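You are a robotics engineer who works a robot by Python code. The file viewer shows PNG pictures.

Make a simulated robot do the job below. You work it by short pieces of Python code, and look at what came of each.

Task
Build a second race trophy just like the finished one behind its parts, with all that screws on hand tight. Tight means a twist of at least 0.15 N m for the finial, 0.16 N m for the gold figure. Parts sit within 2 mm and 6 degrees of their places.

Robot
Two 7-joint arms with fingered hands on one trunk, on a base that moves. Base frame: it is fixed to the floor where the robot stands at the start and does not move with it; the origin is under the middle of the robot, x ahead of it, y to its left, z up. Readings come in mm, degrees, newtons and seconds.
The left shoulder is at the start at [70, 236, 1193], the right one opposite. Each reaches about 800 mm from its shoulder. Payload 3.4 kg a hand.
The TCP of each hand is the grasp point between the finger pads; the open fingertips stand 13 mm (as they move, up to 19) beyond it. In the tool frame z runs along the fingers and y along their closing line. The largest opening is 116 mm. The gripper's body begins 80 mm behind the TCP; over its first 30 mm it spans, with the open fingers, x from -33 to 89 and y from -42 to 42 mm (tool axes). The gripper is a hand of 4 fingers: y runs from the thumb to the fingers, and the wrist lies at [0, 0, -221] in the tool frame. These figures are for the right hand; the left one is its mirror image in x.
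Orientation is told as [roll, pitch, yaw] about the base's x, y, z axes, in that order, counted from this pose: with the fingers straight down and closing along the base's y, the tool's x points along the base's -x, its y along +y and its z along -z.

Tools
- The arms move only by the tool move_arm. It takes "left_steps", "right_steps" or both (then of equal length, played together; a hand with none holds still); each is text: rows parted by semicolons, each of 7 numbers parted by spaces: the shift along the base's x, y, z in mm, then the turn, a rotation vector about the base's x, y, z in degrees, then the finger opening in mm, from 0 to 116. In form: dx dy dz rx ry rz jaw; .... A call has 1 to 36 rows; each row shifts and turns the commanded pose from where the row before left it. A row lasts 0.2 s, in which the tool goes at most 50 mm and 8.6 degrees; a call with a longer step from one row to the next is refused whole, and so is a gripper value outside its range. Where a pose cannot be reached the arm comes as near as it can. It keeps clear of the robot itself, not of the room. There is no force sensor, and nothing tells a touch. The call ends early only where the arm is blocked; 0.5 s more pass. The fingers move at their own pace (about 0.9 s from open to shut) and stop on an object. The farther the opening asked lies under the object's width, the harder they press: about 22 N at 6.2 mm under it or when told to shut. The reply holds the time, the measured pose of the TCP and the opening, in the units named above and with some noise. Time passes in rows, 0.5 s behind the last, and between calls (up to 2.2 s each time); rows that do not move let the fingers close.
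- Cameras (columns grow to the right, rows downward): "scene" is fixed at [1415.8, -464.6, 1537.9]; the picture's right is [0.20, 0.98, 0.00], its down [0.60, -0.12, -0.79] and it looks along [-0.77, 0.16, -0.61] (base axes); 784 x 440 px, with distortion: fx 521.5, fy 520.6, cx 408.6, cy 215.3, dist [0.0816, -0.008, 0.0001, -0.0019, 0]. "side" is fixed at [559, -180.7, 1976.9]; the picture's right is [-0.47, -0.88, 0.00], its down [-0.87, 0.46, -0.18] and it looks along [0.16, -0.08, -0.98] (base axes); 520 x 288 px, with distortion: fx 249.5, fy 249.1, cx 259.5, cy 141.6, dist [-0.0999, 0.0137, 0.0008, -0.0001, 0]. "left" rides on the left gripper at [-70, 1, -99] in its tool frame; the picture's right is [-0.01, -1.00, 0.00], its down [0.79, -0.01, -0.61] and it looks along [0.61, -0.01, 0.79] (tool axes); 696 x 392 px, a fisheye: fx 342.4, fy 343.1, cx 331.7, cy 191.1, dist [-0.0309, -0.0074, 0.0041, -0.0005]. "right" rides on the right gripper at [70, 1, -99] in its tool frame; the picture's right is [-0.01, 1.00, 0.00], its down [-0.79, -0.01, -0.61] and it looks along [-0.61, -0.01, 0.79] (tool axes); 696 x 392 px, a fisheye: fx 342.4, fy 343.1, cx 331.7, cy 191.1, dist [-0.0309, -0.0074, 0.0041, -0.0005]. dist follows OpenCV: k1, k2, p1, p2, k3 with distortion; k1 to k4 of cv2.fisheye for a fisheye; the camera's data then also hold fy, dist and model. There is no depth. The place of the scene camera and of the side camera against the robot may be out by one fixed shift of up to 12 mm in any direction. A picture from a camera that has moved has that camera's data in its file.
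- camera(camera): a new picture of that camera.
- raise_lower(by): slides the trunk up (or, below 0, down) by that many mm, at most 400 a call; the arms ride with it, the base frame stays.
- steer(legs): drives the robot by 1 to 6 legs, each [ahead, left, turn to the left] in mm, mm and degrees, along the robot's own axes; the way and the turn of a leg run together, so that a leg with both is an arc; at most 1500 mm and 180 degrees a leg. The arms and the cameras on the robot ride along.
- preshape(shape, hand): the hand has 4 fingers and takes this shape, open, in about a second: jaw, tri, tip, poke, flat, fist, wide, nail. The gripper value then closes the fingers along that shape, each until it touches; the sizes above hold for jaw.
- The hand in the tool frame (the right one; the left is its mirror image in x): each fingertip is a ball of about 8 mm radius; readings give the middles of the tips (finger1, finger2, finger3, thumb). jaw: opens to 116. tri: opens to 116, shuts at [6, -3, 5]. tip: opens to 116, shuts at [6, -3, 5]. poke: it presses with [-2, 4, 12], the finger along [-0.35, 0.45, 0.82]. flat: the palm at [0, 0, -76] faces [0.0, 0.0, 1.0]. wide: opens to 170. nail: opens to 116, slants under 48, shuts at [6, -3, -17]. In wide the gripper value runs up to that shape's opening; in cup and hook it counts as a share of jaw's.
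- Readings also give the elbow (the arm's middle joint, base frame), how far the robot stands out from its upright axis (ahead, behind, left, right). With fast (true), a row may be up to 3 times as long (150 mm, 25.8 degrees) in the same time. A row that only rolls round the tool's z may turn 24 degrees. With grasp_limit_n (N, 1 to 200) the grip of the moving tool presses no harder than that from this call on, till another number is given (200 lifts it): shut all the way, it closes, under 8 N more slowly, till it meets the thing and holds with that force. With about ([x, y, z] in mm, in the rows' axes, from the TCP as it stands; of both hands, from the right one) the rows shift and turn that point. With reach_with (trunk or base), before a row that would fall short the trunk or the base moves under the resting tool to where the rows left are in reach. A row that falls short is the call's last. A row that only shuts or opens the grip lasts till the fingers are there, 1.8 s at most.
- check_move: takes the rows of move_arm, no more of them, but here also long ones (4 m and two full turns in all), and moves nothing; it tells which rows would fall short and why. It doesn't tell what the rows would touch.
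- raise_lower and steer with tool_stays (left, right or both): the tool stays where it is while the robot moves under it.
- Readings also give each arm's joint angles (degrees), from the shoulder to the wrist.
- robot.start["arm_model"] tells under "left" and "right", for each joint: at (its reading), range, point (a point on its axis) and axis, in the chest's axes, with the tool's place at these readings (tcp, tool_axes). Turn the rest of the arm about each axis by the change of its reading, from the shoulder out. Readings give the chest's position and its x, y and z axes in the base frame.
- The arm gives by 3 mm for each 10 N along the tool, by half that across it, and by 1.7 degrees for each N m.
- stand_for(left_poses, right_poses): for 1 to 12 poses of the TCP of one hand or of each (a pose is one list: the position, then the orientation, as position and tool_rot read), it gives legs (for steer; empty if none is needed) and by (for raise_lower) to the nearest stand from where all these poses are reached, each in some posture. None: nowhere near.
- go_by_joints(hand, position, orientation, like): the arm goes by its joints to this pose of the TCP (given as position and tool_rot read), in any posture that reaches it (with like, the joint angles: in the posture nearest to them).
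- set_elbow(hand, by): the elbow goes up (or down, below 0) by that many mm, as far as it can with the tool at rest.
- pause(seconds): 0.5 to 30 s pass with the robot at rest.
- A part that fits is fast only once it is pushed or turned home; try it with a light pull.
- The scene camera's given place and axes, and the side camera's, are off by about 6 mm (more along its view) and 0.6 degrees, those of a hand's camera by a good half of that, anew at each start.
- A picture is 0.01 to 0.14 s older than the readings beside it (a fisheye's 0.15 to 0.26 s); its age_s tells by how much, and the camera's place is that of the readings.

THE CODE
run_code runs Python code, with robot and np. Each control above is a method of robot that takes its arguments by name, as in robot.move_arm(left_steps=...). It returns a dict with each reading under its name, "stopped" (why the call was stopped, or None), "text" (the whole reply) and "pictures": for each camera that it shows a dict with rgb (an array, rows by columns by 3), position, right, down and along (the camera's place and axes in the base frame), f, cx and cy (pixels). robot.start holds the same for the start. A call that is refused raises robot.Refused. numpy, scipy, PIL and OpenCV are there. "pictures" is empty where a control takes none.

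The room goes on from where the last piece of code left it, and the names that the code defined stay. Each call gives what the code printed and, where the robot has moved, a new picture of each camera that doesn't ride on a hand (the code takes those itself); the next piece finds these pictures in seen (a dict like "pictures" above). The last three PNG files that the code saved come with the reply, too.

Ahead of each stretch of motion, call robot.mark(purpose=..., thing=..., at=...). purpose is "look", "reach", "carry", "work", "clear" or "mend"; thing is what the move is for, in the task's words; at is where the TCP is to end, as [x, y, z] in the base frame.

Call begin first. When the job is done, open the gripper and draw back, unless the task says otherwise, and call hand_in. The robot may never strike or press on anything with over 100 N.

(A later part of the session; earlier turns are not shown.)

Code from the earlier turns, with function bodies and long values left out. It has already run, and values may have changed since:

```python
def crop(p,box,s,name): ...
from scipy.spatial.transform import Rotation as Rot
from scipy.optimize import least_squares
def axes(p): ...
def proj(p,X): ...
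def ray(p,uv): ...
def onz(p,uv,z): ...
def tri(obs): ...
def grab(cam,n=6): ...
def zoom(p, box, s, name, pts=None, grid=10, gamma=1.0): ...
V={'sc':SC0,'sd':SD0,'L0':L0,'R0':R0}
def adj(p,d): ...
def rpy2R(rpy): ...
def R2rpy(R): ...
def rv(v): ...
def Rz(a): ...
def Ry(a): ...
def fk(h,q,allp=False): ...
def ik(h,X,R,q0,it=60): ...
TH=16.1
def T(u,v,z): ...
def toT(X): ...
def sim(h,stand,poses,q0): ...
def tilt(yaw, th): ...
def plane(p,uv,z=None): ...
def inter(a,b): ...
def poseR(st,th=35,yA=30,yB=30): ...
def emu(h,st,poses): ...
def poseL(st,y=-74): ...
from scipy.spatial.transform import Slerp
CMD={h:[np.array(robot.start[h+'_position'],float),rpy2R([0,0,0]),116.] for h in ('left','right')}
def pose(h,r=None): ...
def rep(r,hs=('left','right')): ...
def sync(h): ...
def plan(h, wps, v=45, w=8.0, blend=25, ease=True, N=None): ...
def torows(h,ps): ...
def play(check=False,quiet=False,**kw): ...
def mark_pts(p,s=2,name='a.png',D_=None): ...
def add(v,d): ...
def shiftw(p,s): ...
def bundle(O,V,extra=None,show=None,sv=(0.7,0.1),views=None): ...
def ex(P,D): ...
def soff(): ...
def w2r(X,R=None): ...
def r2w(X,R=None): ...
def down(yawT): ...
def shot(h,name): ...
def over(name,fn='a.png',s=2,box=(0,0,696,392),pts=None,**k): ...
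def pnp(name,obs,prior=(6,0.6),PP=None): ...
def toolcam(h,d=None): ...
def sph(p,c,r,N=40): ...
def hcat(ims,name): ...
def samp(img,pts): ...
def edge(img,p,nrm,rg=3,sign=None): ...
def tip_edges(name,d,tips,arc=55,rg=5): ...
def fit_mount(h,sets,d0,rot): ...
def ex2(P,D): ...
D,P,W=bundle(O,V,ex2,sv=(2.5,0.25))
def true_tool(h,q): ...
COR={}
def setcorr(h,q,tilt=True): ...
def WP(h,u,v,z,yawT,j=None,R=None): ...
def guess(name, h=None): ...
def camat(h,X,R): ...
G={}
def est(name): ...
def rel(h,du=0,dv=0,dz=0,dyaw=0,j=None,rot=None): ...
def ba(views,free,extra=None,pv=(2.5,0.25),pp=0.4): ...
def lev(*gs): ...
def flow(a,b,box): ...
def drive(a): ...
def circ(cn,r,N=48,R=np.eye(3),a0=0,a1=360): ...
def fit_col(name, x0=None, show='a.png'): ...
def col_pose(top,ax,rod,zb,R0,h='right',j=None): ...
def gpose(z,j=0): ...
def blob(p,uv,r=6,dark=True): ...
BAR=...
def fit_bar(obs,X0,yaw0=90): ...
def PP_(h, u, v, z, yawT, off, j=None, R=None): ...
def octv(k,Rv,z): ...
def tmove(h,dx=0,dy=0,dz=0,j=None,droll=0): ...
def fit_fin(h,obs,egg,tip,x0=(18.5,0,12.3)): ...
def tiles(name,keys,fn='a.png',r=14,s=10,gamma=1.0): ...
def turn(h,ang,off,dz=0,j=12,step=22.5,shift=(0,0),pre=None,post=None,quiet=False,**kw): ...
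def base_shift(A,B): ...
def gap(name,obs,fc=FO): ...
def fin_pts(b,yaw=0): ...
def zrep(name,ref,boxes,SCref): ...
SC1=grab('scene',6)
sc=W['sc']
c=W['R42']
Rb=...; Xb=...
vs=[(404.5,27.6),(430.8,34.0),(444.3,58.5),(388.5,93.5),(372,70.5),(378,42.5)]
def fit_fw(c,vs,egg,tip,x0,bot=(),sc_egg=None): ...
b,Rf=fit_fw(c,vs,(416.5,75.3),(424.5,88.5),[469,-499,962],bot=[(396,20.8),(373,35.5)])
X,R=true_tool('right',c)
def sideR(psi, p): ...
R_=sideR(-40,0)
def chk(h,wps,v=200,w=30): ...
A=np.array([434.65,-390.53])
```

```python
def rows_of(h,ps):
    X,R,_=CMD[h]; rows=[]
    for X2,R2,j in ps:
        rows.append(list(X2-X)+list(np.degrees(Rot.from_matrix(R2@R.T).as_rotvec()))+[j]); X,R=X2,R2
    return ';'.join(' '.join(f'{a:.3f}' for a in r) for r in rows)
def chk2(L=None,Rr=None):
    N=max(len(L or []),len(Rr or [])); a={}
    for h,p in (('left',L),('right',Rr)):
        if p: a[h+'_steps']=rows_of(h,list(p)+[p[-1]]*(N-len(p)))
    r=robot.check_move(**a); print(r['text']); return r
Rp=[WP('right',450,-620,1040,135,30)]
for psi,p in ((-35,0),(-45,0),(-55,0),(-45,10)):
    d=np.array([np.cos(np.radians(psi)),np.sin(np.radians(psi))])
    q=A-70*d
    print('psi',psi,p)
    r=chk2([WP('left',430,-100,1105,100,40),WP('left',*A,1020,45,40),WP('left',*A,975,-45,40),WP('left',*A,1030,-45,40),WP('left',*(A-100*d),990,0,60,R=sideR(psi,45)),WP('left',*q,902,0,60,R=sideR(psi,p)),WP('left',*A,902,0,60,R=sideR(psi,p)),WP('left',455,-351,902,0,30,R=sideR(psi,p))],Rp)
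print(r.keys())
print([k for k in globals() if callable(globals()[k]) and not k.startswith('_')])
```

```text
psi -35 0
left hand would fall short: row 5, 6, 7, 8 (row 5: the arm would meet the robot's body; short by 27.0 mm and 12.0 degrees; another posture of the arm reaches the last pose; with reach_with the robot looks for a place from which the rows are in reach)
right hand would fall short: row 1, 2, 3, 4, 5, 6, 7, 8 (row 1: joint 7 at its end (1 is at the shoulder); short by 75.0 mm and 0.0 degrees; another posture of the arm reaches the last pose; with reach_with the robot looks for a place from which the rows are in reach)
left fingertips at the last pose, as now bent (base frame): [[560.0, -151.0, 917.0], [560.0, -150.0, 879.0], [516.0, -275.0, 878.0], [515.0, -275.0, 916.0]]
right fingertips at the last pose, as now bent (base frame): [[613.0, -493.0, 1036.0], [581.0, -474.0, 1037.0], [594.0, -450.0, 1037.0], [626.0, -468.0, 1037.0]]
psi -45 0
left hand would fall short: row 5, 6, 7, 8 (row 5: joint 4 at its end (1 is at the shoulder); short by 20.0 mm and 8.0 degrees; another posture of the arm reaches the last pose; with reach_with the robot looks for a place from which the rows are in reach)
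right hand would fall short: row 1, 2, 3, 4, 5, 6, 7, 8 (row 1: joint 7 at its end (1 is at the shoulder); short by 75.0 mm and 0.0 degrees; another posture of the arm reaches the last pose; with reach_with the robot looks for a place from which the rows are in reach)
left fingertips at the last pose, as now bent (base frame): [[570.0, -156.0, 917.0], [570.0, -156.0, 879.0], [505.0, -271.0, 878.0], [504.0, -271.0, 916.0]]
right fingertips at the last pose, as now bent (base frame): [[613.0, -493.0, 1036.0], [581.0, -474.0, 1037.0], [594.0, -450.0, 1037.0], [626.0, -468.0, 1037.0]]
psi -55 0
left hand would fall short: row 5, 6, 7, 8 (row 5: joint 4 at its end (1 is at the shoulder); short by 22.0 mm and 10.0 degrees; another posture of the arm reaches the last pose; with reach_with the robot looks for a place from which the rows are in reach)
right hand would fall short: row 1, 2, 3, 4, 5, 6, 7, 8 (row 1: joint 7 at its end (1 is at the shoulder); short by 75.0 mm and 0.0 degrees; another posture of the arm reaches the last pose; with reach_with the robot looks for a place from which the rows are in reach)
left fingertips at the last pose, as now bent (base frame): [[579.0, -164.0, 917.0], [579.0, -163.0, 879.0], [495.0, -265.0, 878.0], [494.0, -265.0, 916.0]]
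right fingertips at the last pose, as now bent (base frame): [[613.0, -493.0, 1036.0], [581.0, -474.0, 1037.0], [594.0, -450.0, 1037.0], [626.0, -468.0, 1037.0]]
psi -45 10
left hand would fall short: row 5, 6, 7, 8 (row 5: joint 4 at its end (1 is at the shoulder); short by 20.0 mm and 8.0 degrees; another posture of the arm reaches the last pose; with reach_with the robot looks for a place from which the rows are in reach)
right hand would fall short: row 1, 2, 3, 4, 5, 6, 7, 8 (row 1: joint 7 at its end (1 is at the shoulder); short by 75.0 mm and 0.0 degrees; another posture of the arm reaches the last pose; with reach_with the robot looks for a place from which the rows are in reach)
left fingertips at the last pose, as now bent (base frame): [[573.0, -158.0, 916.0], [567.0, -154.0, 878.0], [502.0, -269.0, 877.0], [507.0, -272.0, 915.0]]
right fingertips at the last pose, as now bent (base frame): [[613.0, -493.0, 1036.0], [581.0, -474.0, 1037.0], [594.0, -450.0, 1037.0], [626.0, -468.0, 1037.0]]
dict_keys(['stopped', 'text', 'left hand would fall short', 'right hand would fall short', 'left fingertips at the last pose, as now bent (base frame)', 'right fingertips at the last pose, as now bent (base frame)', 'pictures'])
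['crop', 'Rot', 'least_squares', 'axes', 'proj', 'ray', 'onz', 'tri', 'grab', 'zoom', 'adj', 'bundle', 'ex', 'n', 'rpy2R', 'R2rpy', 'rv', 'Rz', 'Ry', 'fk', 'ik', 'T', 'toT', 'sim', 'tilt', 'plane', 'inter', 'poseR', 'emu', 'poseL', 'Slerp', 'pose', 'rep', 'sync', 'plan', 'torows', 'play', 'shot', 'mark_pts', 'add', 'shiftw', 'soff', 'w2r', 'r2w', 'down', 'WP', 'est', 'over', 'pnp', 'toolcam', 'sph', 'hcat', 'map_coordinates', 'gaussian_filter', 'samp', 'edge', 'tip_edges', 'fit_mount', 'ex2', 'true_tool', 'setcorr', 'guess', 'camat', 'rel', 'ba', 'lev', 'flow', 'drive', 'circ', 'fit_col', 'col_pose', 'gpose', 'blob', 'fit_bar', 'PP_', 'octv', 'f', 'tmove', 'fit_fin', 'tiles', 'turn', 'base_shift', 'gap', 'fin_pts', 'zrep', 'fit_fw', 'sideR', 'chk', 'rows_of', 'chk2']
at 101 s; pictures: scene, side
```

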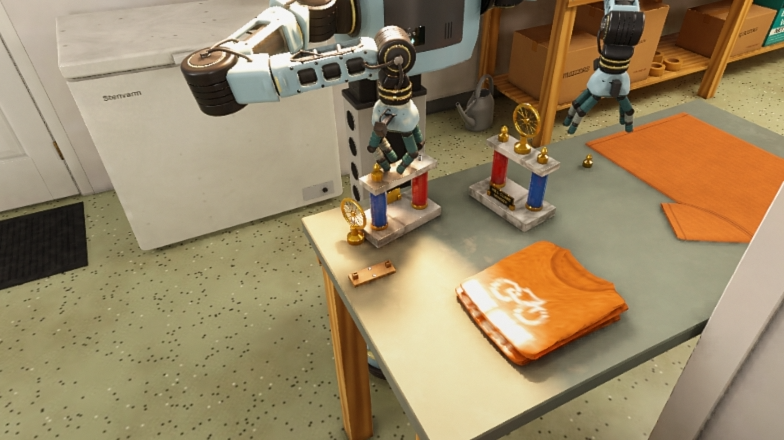

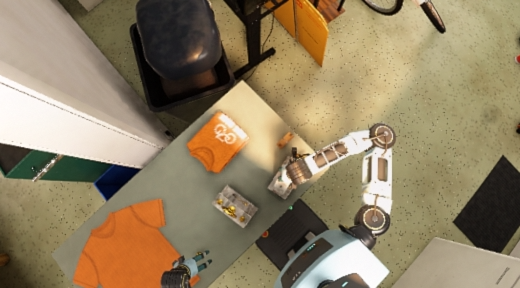

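```python
r0=robot.camera(camera='side'); 
qL=[89.8, 89.0, -98.1, 129.2, -95.5, 83.9, 105.2]; qR=[69.9, 60.8, -69.5, 136.4, 85.1, -98.7, -151.5]
for su in (108,40,-10):
  for psi,p in ((-45,0),(-55,0)):
    print('stand',su,'psi',psi)
    d=np.array([np.cos(np.radians(psi)),np.sin(np.radians(psi))]); q=A-60*d
    sim('left',(su,-265,1195,15.9),[('f2',T(459,69,832),down(153)),('over',T(440,-150,1105),down(100)),('A',T(*A,975),down(45)),('A2',T(*A,975),down(-45)),('up',T(*A,1020),down(-45)),('mid',T(*(A-70*d),990),sideR(psi,45)),('pre',T(*q,902),sideR(psi,p)),('hold',T(*A,902),sideR(psi,p)),('back',T(455,-351,902),sideR(psi,p))],qL)
```

```text
stand 108 psi -45
f2         e=  0.0 [  76.   83. -104.  122. -107.   68.  106.] elbow [ 237.  240. 1173.]
over       e=  0.0 [119.  45. -93. 125. -63.  93.  90.] elbow [ 364.  144. 1298.]
A          e=  0.0 [102.  -7. -99.  91. -78.  80.  51.] elbow [ 439.  -90. 1246.]
A2         e=  0.0 [ 99.  -7. -97.  91. -81.  82. -38.] elbow [ 442.  -88. 1233.]
up         e=  0.0 [107.  -6. -95.  90. -73.  83. -40.] elbow [ 434.  -87. 1270.]
mid        e= 15.4 [ 117.    7. -113.  143. -139.   66.   23.] elbow [ 426.  -22. 1310.]
pre        e=158.7 [  92.  -22. -146.  123. -163.  114.   78.] elbow [ 424. -146. 1181.]
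hold       e=171.1 [  95.  -22. -146.  116. -163.  110.   74.] elbow [ 424. -146. 1194.]
back       e=152.2 [  99.  -22. -146.  119. -163.  110.   82.] elbow [ 424. -146. 1210.]
stand 108 psi -55
f2         e=  0.0 [  76.   83. -104.  122. -107.   68.  106.] elbow [ 237.  240. 1173.]
over       e=  0.0 [119.  45. -93. 125. -63.  93.  90.] elbow [ 364.  144. 1298.]
A          e=  0.0 [102.  -7. -99.  91. -78.  80.  51.] elbow [ 439.  -90. 1246.]
A2         e=  0.0 [ 99.  -7. -97.  91. -81.  82. -38.] elbow [ 442.  -88. 1233.]
up         e=  0.0 [107.  -6. -95.  90. -73.  83. -40.] elbow [ 434.  -87. 1270.]
mid        e= 27.5 [  98.   25. -107.  143. -144.   64.   -7.] elbow [ 435.   60. 1224.]
pre        e=192.4 [  98.  -22. -146.  126. -163.  114.   89.] elbow [ 424. -146. 1206.]
hold       e=202.7 [ 100.  -22. -146.  119. -163.  108.   83.] elbow [ 423. -146. 1214.]
back       e=192.7 [ 103.  -22. -146.  121. -163.  110.   92.] elbow [ 422. -146. 1227.]
stand 40 psi -45
f2         e=  0.0 [  78.   71. -102.  107. -101.   69.  101.] elbow [ 220.  222. 1166.]
over       e=  0.0 [118.  40. -97. 110. -66.  93.  80.] elbow [ 311.  125. 1299.]
A          e=  0.0 [ 100.   -8. -100.   77.  -78.   82.   38.] elbow [ 372.  -95. 1235.]
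A2         e=  0.0 [ 97.  -8. -97.  77. -82.  84. -51.] elbow [ 373.  -93. 1223.]
up         e=  0.0 [104.  -8. -96.  76. -74.  86. -53.] elbow [ 367.  -94. 1257.]
mid        e=  0.1 [ 103.   21. -109.  137. -140.   63.   -0.] elbow [ 369.   42. 1246.]
pre        e=150.7 [  99.  -22. -146.  119. -163.  109.   83.] elbow [ 356. -146. 1213.]
hold       e=154.8 [  99.  -22. -146.  110. -163.   99.   79.] elbow [ 356. -146. 1213.]
back       e=144.9 [ 103.  -22. -146.  113. -163.   99.   86.] elbow [ 354. -146. 1227.]
stand 40 psi -55
f2         e=  0.0 [  78.   71. -102.  107. -101.   69.  101.] elbow [ 220.  222. 1166.]
over       e=  0.0 [118.  40. -97. 110. -66.  93.  80.] elbow [ 311.  125. 1299.]
A          e=  0.0 [ 100.   -8. -100.   77.  -78.   82.   38.] elbow [ 372.  -95. 1235.]
A2         e=  0.0 [ 97.  -8. -97.  77. -82.  84. -51.] elbow [ 373.  -93. 1223.]
up         e=  0.0 [104.  -8. -96.  76. -74.  86. -53.] elbow [ 367.  -94. 1257.]
mid        e=  0.1 [  95.   31. -105.  136. -138.   54.  -22.] elbow [ 357.   88. 1211.]
pre        e=  0.0 [  -4.   31.  -54.  114. -123.   -4. -132.] elbow [108.  92. 947.]
hold       e=  0.0 [   0.   18.  -53.  105. -126.    1. -133.] elbow [127.  35. 928.]
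back       e=  0.0 [   8.   28.  -57.  106. -121.   -4. -128.] elbow [158.  79. 946.]
stand -10 psi -45
f2         e=  0.0 [  79.   63. -101.   94.  -97.   70.   96.] elbow [ 206.  201. 1161.]
over       e=  0.0 [ 117.   35. -100.   98.  -68.   93.   72.] elbow [ 275.  105. 1299.]
A          e=  0.1 [  97.  -11. -100.   63.  -79.   84.   28.] elbow [ 319. -110. 1224.]
A2         e=  0.1 [ 94. -11. -96.  63. -83.  86. -62.] elbow [ 320. -108. 1213.]
up         e=  0.1 [101. -11. -96.  62. -76.  88. -63.] elbow [ 316. -110. 1244.]
mid        e=  0.1 [  98.   25. -106.  129. -138.   58.  -12.] elbow [ 316.   61. 1225.]
pre        e=  0.0 [ -13.   14.  -42.  110. -132.    1. -137.] elbow [ 18.  20. 927.]
hold       e=  0.1 [  -5.    4.  -42.   99. -132.    3. -138.] elbow [ 55. -27. 920.]
back       e=  0.0 [  -1.   13.  -43.  100. -128.    2. -133.] elbow [ 76.  13. 924.]
stand -10 psi -55
f2         e=  0.0 [  79.   63. -101.   94.  -97.   70.   96.] elbow [ 206.  201. 1161.]
over       e=  0.0 [ 117.   35. -100.   98.  -68.   93.   72.] elbow [ 275.  105. 1299.]
A          e=  0.1 [  97.  -11. -100.   63.  -79.   84.   28.] elbow [ 319. -110. 1224.]
A2         e=  0.1 [ 94. -11. -96.  63. -83.  86. -62.] elbow [ 320. -108. 1213.]
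up         e=  0.1 [101. -11. -96.  62. -76.  88. -63.] elbow [ 316. -110. 1244.]
mid        e=  0.0 [  92.   33. -102.  128. -132.   49.  -33.] elbow [ 304.   95. 1199.]
pre        e=  0.0 [   7.   31.  -58.  108. -119.   -6. -128.] elbow [107.  90. 951.]
hold       e=  0.0 [  13.   19.  -57.   97. -121.   -2. -128.] elbow [132.  37. 938.]
back       e=  0.0 [  22.   29.  -65.   98. -116.   -9. -122.] elbow [165.  80. 965.]
at 101 s; pictures: none, as the robot has not moved
```

```python
setcorr('right',W['R42'])
def barR(yawbar,tilt_,h):
    # hand across the bar's end, leaning outward with its camera underneath; yawbar = T heading of B->A
    a=T(np.cos(np.radians(yawbar)),np.sin(np.radians(yawbar)),0); w=np.cross([0,0,1.],a)
    R0=down(yawbar)
    return rv(w*(-tilt_ if h=='right' else tilt_))@R0
yb=102.36; Rh=barR(yb,28,'right'); print(toT(Rh[:,2]),toT(Rh[:,0]))
gp=toT(Xb+Rb@[-60,0,0]); print(gp)
BALL=[19,0,4.5]
w1=rel('right',dz=13,j=34)
w3=PP_('right',gp[0],gp[1],968,0,BALL,66,R=Rh)
mid=Slerp([0,1],Rot.from_matrix([CMD['right'][1],w3[1]]))(0.5).as_matrix()
w2=(0.7*w1[0]+0.3*w3[0]+[0,0,4],mid,66)
ps=[w1]+[None]*0
old=CMD['right']; CMD['right']=list(w1); ps+=plan('right',[w2,w3],v=15,w=8.0,blend=10); CMD['right']=old
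for X,R,j in ps:
    X0=X-COR['right'][0]; print(toT(X0).round(0),round(j),'fin in tool',(R.T@(b+[0,0,15]-X0)).round(0),'ball z',(X0+R@BALL)[2].round(0))
play(right=ps,check=True)
```

```text
true TCP [ 441.19 -447.53  973.4 ] rot(T) [  0.24  -0.14 135.03] cmd-true [-1.4   0.7  -1.61] [ 0.12 -0.07 -0.3 ]
[-0.1   0.46 -0.88] [ 0.19 -0.86 -0.47]
[ 459.27 -502.87  956.73]
[ 441. -448.  986.] 34 fin in tool [49. 23.  9.] ball z 982.0
[ 442. -450.  987.] 39 fin in tool [49. 20.  7.] ball z 981.0
[ 443. -454.  988.] 50 fin in tool [47. 14.  4.] ball z 981.0
[ 445. -458.  988.] 61 fin in tool [44.  9.  1.] ball z 980.0
[ 447. -465.  987.] 66 fin in tool [37.  4. -1.] ball z 978.0
[ 451. -474.  985.] 66 fin in tool [27.  1. -3.] ball z 974.0
[ 454. -484.  982.] 66 fin in tool [16. -1. -3.] ball z 970.0
[ 456. -489.  981.] 66 fin in tool [11. -1. -2.] ball z 968.0
8 rows: every row is in reach
right fingertips at the last pose, as now bent (base frame): [[568.0, -363.0, 968.0], [553.0, -333.0, 987.0], [577.0, -321.0, 987.0], [592.0, -349.0, 970.0]]
at 101 s; pictures: scene, side
```

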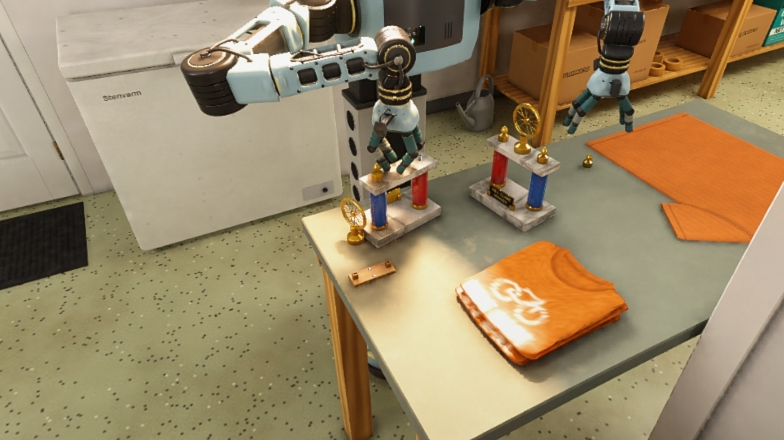

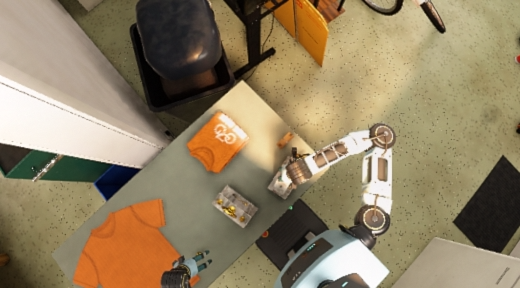

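```python
ps=[(X,R,min(66,34+11*i)) for i,(X,R,j) in enumerate(ps)]
robot.mark(purpose='mend',thing='trophy',at=[float(a) for a in ps[-1][0]])
play(right=ps)
shot('right','R43'); G['R43']=guess('R43')
def barpts(Xb,Rb): return [Xb+Rb@np.array(v,float) for v in BAR.values()]
over('R43','a.png',pts=barpts(Xb,Rb)+[P[k] for k in ('tab1','M1','M2','Mt1','Mt2','mhub')]+list(fin_pts(b,TH+36)))
SC2=grab('scene',6); zoom(SC2,(320,110,470,260),6,'b.png')
```

```text
t 103.4 stopped None
right T [ 456.08 -488.64  984.3 ] rot [-0.5, -27.9, 118.1] open 65.4 q [59.9, 83.5, -62.2, 126.2, 110.5, -76.4, -153.2] | meas-cmd [ 1.34 -0.8   5.02] [-0.01 -0.41 -0.3 ]
R43 cam in tool [ 70.57   0.48 -98.02] axes [[-0.0088, 1.0, -0.001], [-0.7948, -0.0076, -0.6068], [-0.6068, -0.0045, 0.7949]]
at 103 s; pictures: scene, side, a.png, b.png
```

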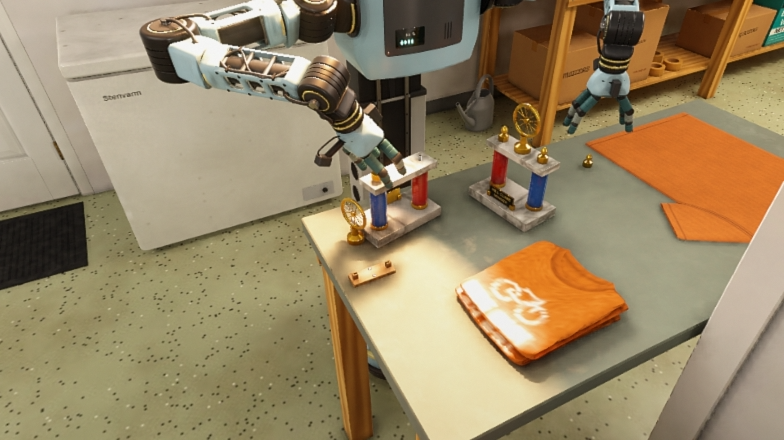

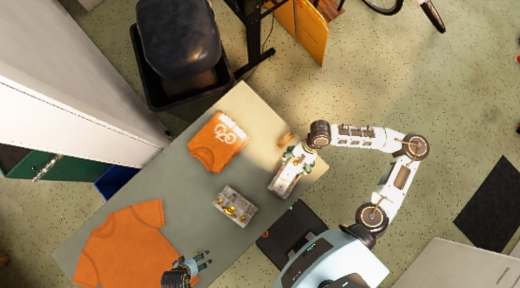

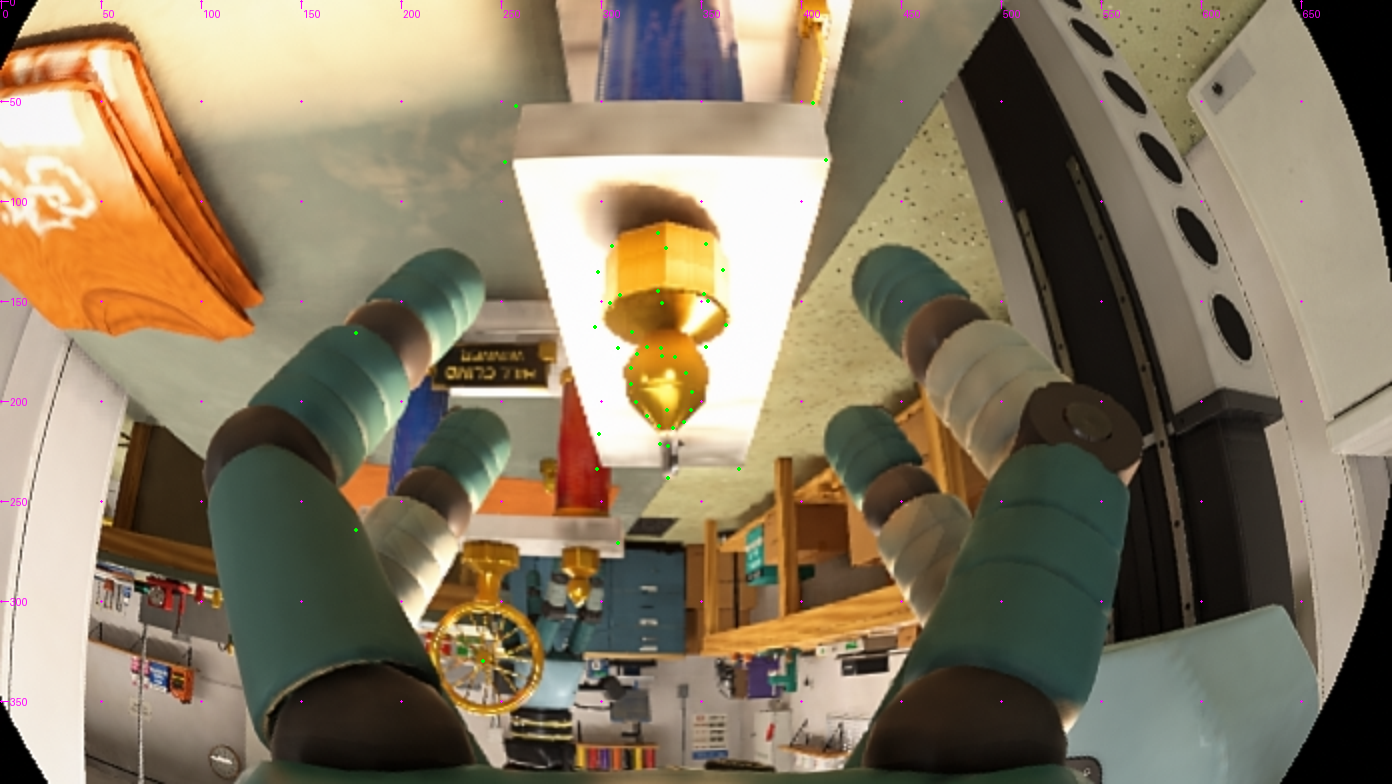

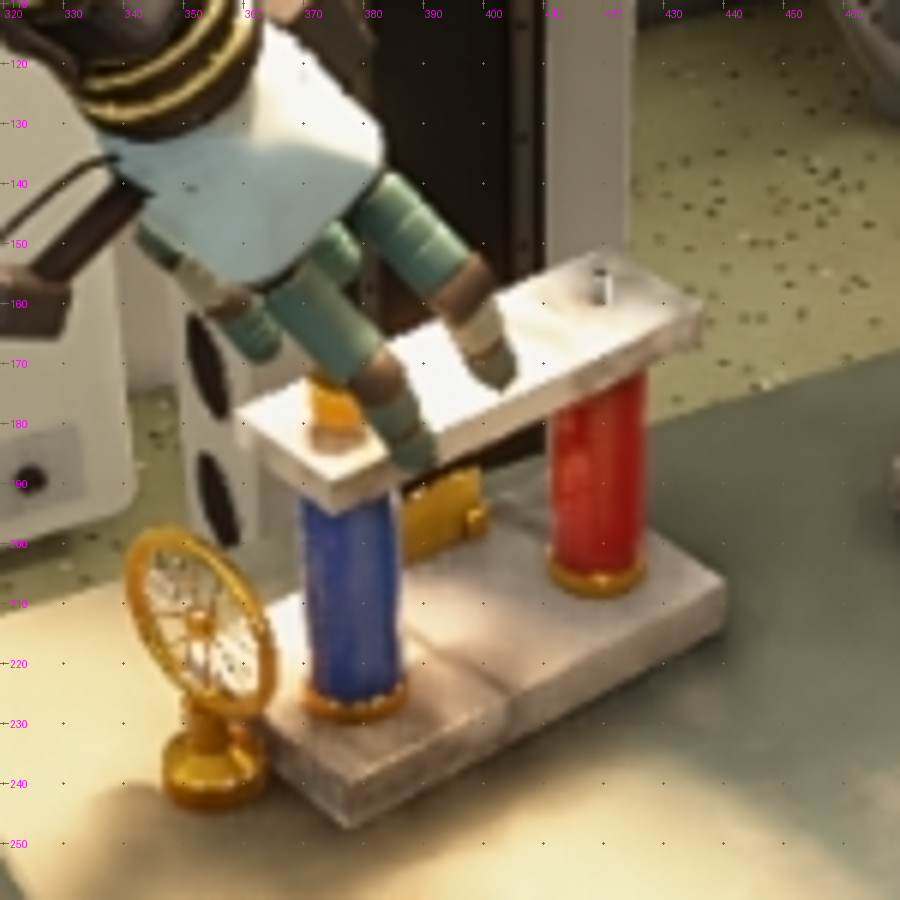

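```python
zoom(V['R43'],(245,40,425,245),6,'a.png',grid=10,gamma=1.8)
zoom(V['R43'],(290,100,375,220),11,'b.png',grid=5,gamma=1.8)
```

```text
at 103 s; pictures: a.png, b.png
```

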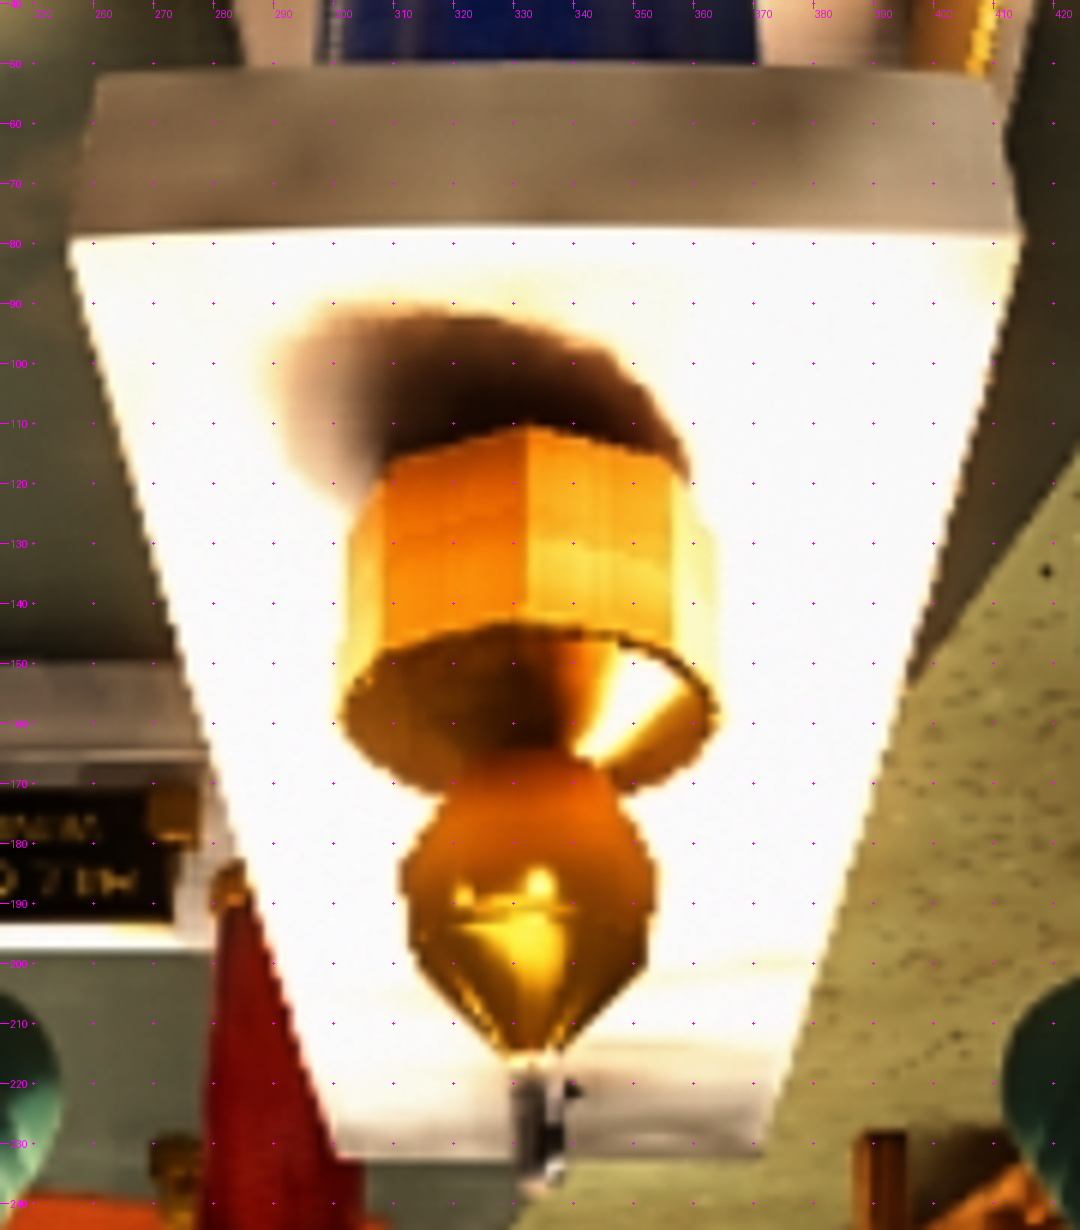

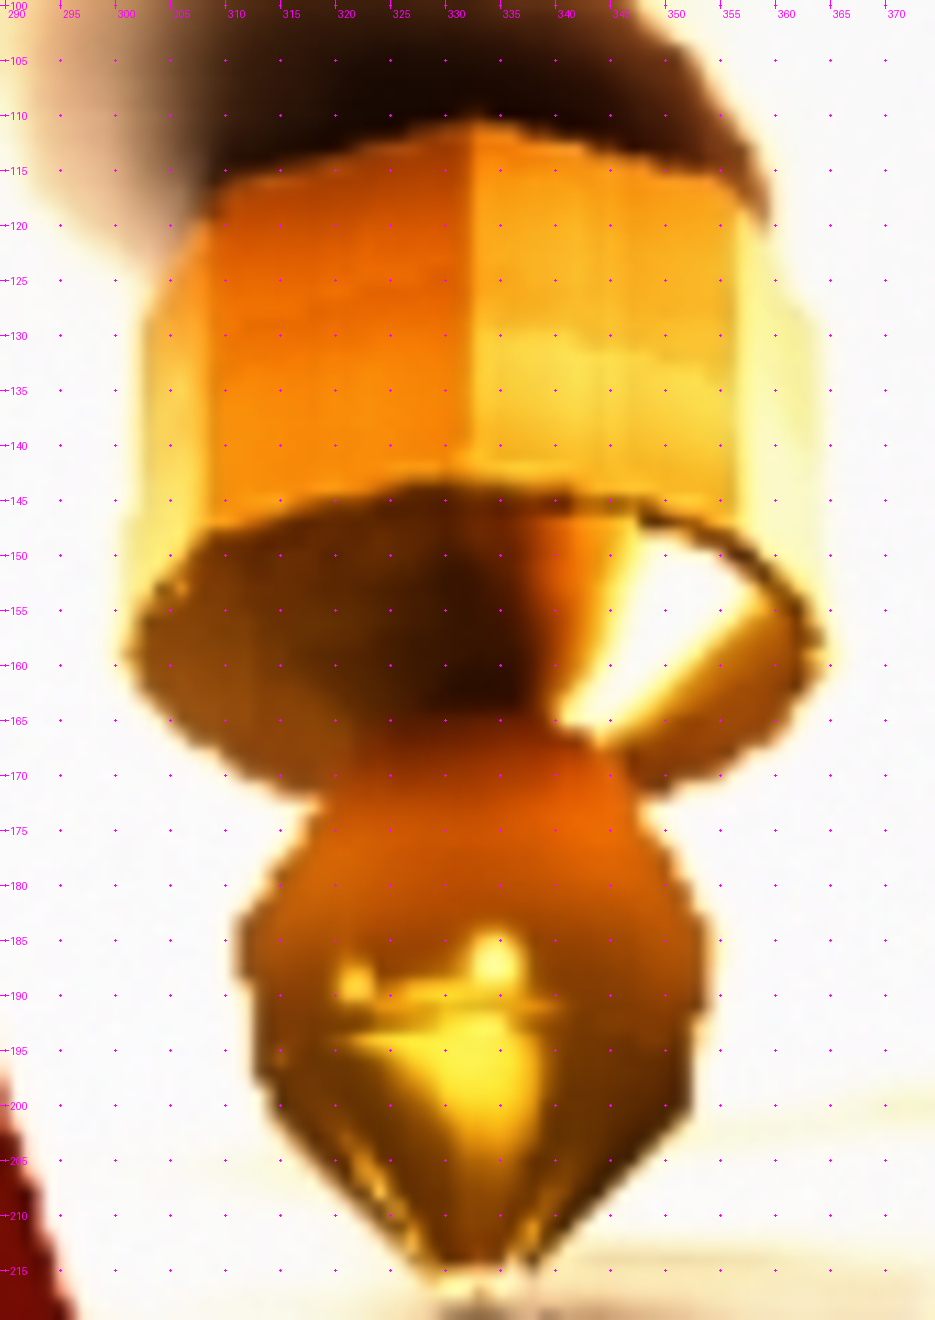

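```python
c=est('R43')
obs43={'c--':(255.5,79.3),'c-+':(415.2,78.7),'b--':(260.5,51.8),'b-+':(409.3,51.7),'c+-':(300.3,232.8),'c++':(371.7,232.3)}
Xb2,Rb2=fit_bar([(c,obs43)],[446,-444,957],yaw0=102.4)
b2,Rf2=fit_fw(c,[(332.3,143),(308.3,148.3),(356.4,147.5),(300.7,159.3),(364.7,159)],None,(332.7,217.5),[459,-498,962],bot=[(332.4,110.3),(308.5,116.7),(356.3,116),(302.5,129),(363.8,128.5)])
print('in bar',Rb2.T@(b2-Xb2))
X,R=true_tool('right',c); print('ball in bar',Rb2.T@(X+R@BALL-Xb2))
```

```text
bar [ 445.05 -444.46  956.29    0.13   -0.02    0.23] holes [ 433.02 -390.79  956.31] [ 457.08 -498.13  956.27] [{'c--': [-0.2, 0.5], 'c-+': [0.0, 0.3], 'b--': [0.4, -0.2], 'b-+': [-0.1, -0.9], 'c+-': [0.4, -0.1], 'c++': [-0.5, 0.2]}]
finial [ 458.51 -499.97  960.66   -9.35   -5.69   -2.03] rms 1.3653233625065404
in bar [-57.11  -0.99   4.39]
ball in bar [-60.1   -1.08  11.73]
at 103 s; pictures: none, as the robot has not moved
```

```python
d=Rb2@np.array([0,1.0,-18.5]); X,R,_=CMD['right']
ps=[(X+d*0.45,R,66),(X+d*0.9,R,64),(X+d,R,62),(X+d,R,43)]
robot.mark(purpose='mend',thing='trophy',at=[float(a) for a in ps[-1][0]])
r=play(right=ps,grasp_limit_n=200); print(r['right_fingertips'])
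shot('right','R44'); G['R44']=guess('R44')
over('R44','a.png',pts=barpts(Xb2,Rb2))
SC3=grab('scene',6); zoom(SC3,(320,110,470,260),6,'b.png')
```

```text
t 105.7 stopped None
right T [ 456.08 -490.1   964.4 ] rot [-0.3, -27.7, 118.1] open 40.9 q [57.7, 83.5, -63.7, 126.0, 108.5, -74.0, -154.6] | meas-cmd [ 2.36 -2.04  3.61] [-0.27 -0.34 -0.2 ]
[[19.2, 32.0, 3.7], [-19.3, 15.4, 0.9], [-19.3, -15.1, 2.0], [18.3, -31.3, 3.9]]
R44 cam in tool [ 70.08   2.37 -97.34] axes [[-0.0072, 1.0, 0.0004], [-0.793, -0.0054, -0.6092], [-0.6092, -0.0047, 0.793]]
at 106 s; pictures: scene, side, a.png, b.png
```

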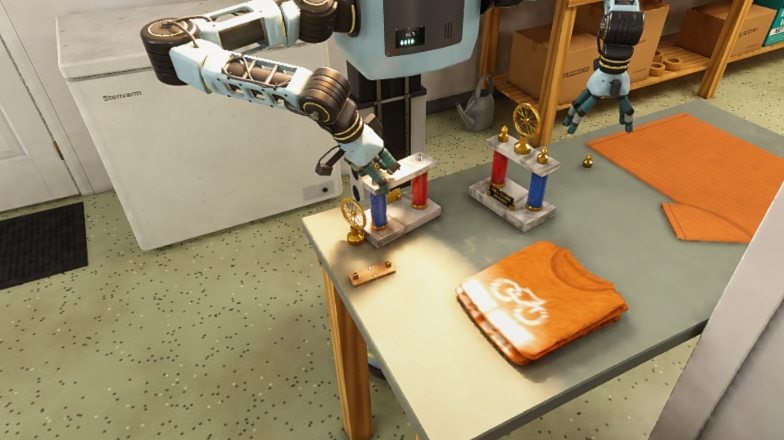

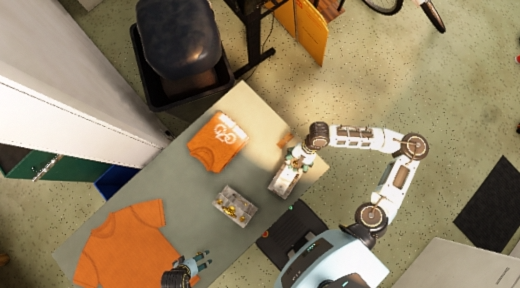

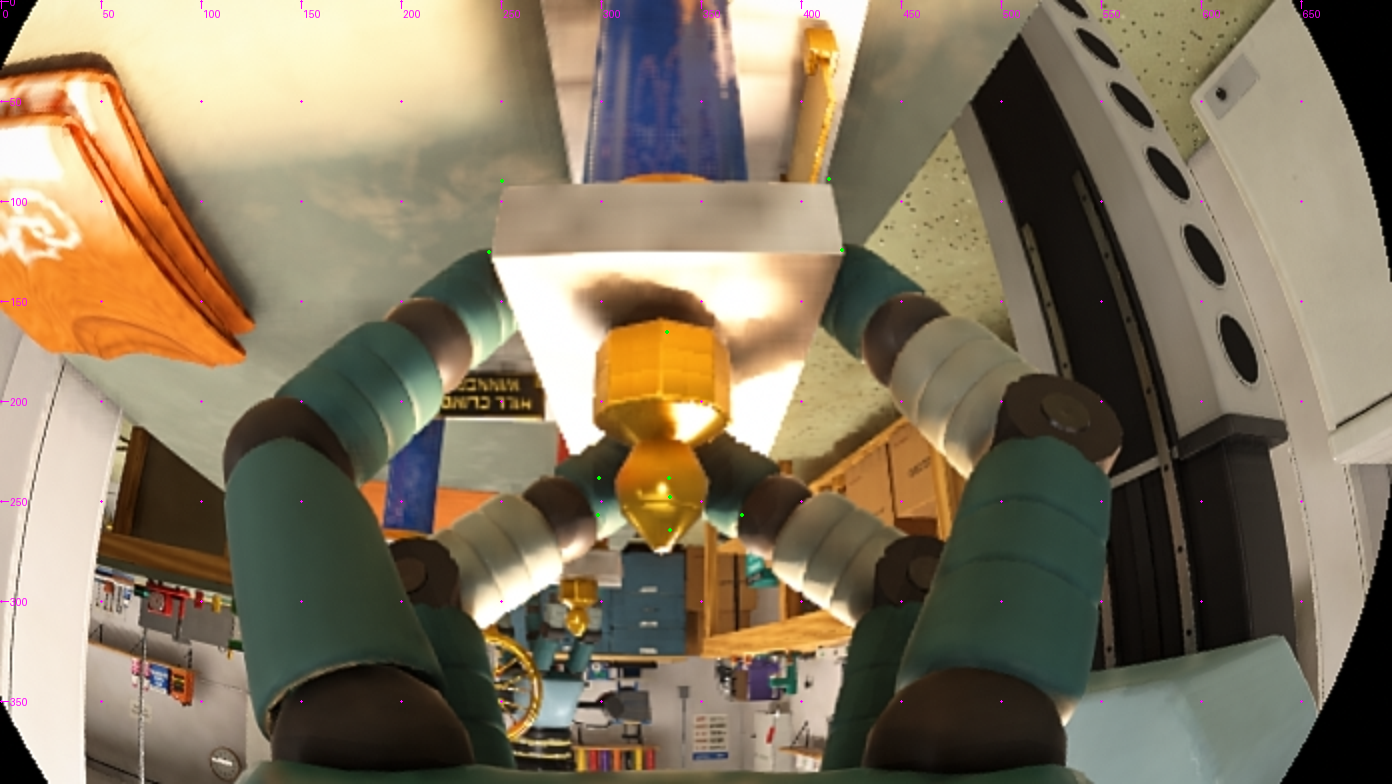

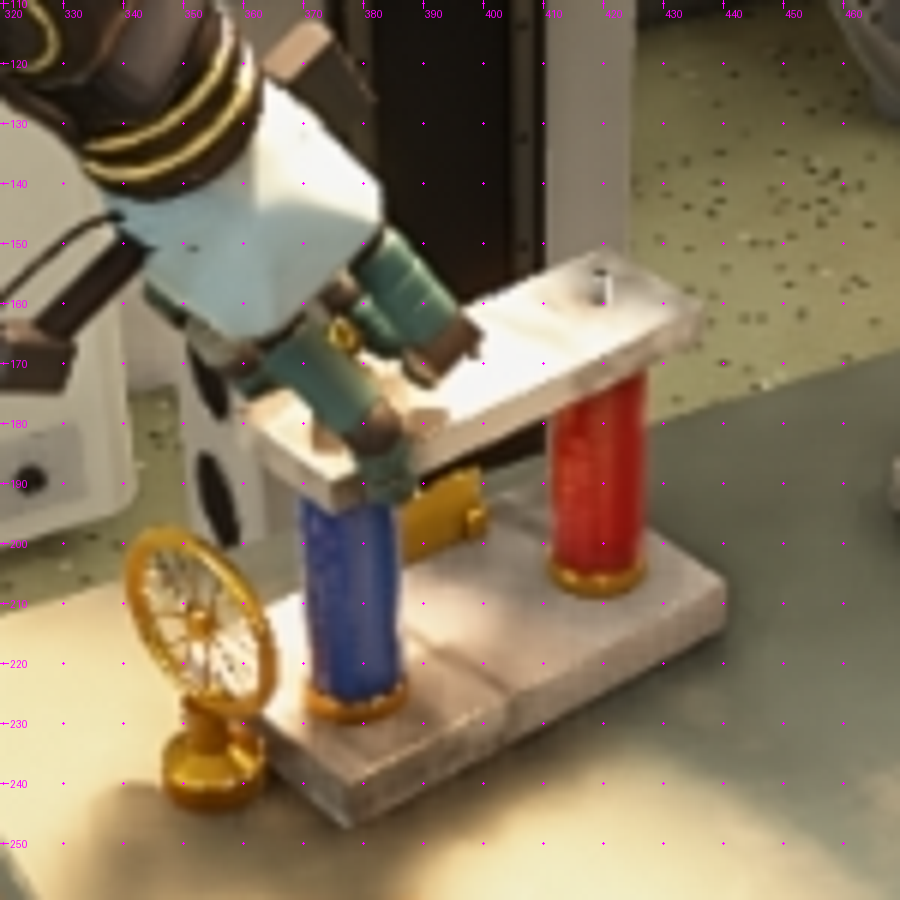

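```python
X,R,_=CMD['right']; c0=T(446,-444.4,957); c1=T(455,-404,957); Rd=Rz(-12.8)
Xn=c1+Rd@(X-c0)+[0,0,-0.3]
ps=plan('right',[(Xn,Rd@R,43)],v=8,w=3)
play(right=ps,check=True)
robot.mark(purpose='mend',thing='trophy',at=[float(a) for a in ps[-1][0]])
r=play(right=ps); print(r['right_fingertips'])
shot('right','R45'); G['R45']=guess('R45')
over('R45','a.png',pts=[P[k] for k in ('tab1','M1','M2','Mt1','Mt2','mhub')])
SC4=grab('scene',6); zoom(SC4,(330,110,480,260),6,'b.png',pts=proj(sc,[P[k] for k in ('B1','B2','B3','B4','rAt','barc--','barc-+','barc++','barc+-','barst')]))
```

```text
6 rows: every row is in reach
right fingertips at the last pose, as now bent (base frame): [[534.0, -329.0, 950.0], [541.0, -293.0, 971.0], [570.0, -285.0, 971.0], [594.0, -311.0, 951.0]]
t 107.5 stopped None
right T [ 453.13 -451.99  963.4 ] rot [-0.2, -27.9, 105.4] open 43.0 q [57.1, 81.8, -63.8, 133.4, 100.6, -66.9, -132.9] | meas-cmd [ 0.27 -3.7   2.91] [-0.17 -0.14 -0.06]
[[19.1, 33.1, 3.4], [-18.7, 19.2, 1.8], [-19.3, -19.4, 2.0], [18.3, -31.3, 3.9]]
R45 cam in tool [ 68.63   0.86 -97.78] axes [[-0.0092, 1.0, 0.0015], [-0.7948, -0.0064, -0.6068], [-0.6068, -0.0068, 0.7948]]
at 108 s; pictures: scene, side, a.png, b.png
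```

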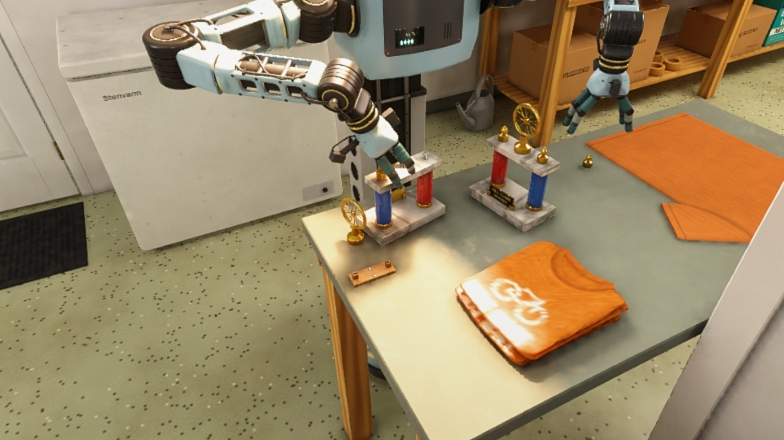

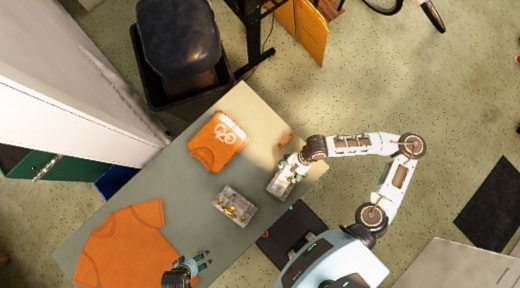

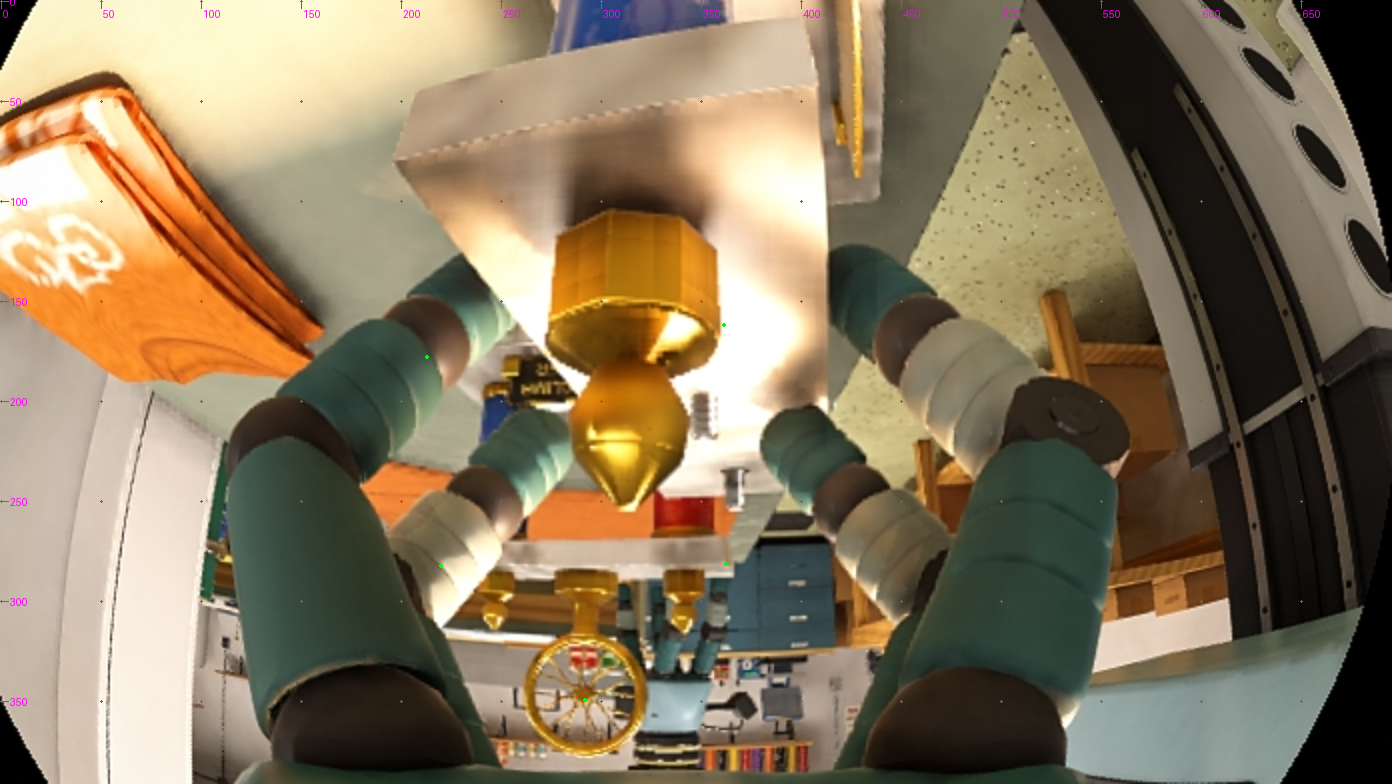

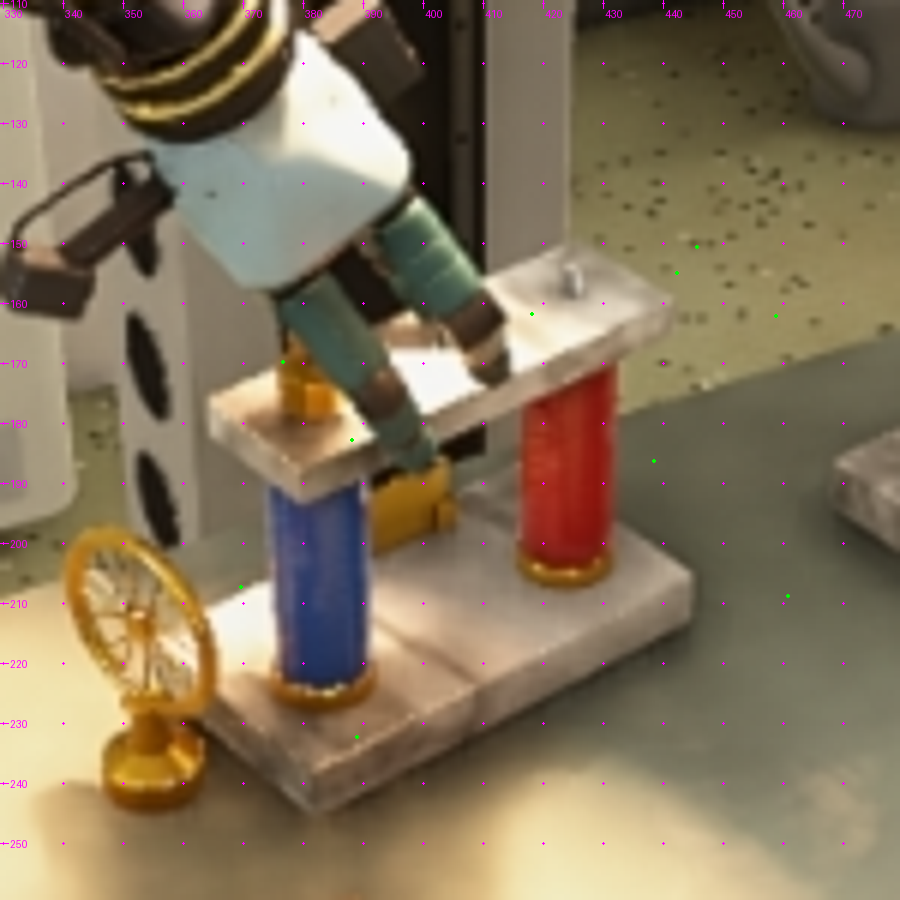

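```python
zoom(V['R45'],(190,0,430,270),5,'a.png',grid=10,gamma=1.3)
for nm in ('R36','R37','R38','R39','R40','R41'):
    if nm in V: print(nm,V[nm]['tips'])
for nm,uv,z in [('B4',(382,237.3),842.5),('B3',(444.8,204.7),842.7),('c--',(380,187.3),957.3),('c-+',(364,176),957.3),('c+-',(441.7,159),957.3),('hub',(352.6,213.3),888.2)]:
    print(nm,toT(onz(sc,np.array(uv),z)))
print([ (k,V[k]['tips']) for k in V if k[0]=='R'][5:30])
```

```text
R36 [[19.4, 15.0, 3.4], [-18.6, 5.0, -0.2], [-18.8, -5.0, 0.3], [17.8, -16.2, 3.1]]
R37 [[19.4, 15.0, 3.4], [-18.6, 5.0, -0.2], [-18.8, -5.0, 0.3], [17.8, -16.2, 3.1]]
R38 [[19.4, 15.0, 3.4], [-18.6, 5.0, -0.2], [-18.8, -5.0, 0.3], [17.8, -16.2, 3.1]]
R39 [[19.4, 15.0, 3.4], [-18.6, 5.0, -0.2], [-18.8, -5.0, 0.3], [18.8, -15.2, 2.9]]
R40 [[19.4, 15.0, 3.4], [-18.6, 5.0, -0.2], [-18.8, -5.0, 0.3], [18.8, -15.2, 2.9]]
R41 [[19.4, 15.0, 3.4], [-18.6, 5.0, -0.2], [-18.8, -5.0, 0.3], [18.8, -15.2, 2.9]]
B4 [ 498.15 -511.77  842.5 ]
B3 [ 462.76 -343.02  842.7 ]
c-- [ 486.82 -506.75  957.3 ]
c-+ [ 437.42 -518.06  957.3 ]
c+- [ 453.82 -351.01  957.3 ]
hub [ 453.17 -553.74  888.2 ]
Traceback (most recent call last):
  File "code100", line 6, in <module>
    print([ (k,V[k]['tips']) for k in V if k[0]=='R'][5:30])
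               ~~~~^^^^^^^^
KeyError: 'tips'
at 108 s; pictures: a.png
```

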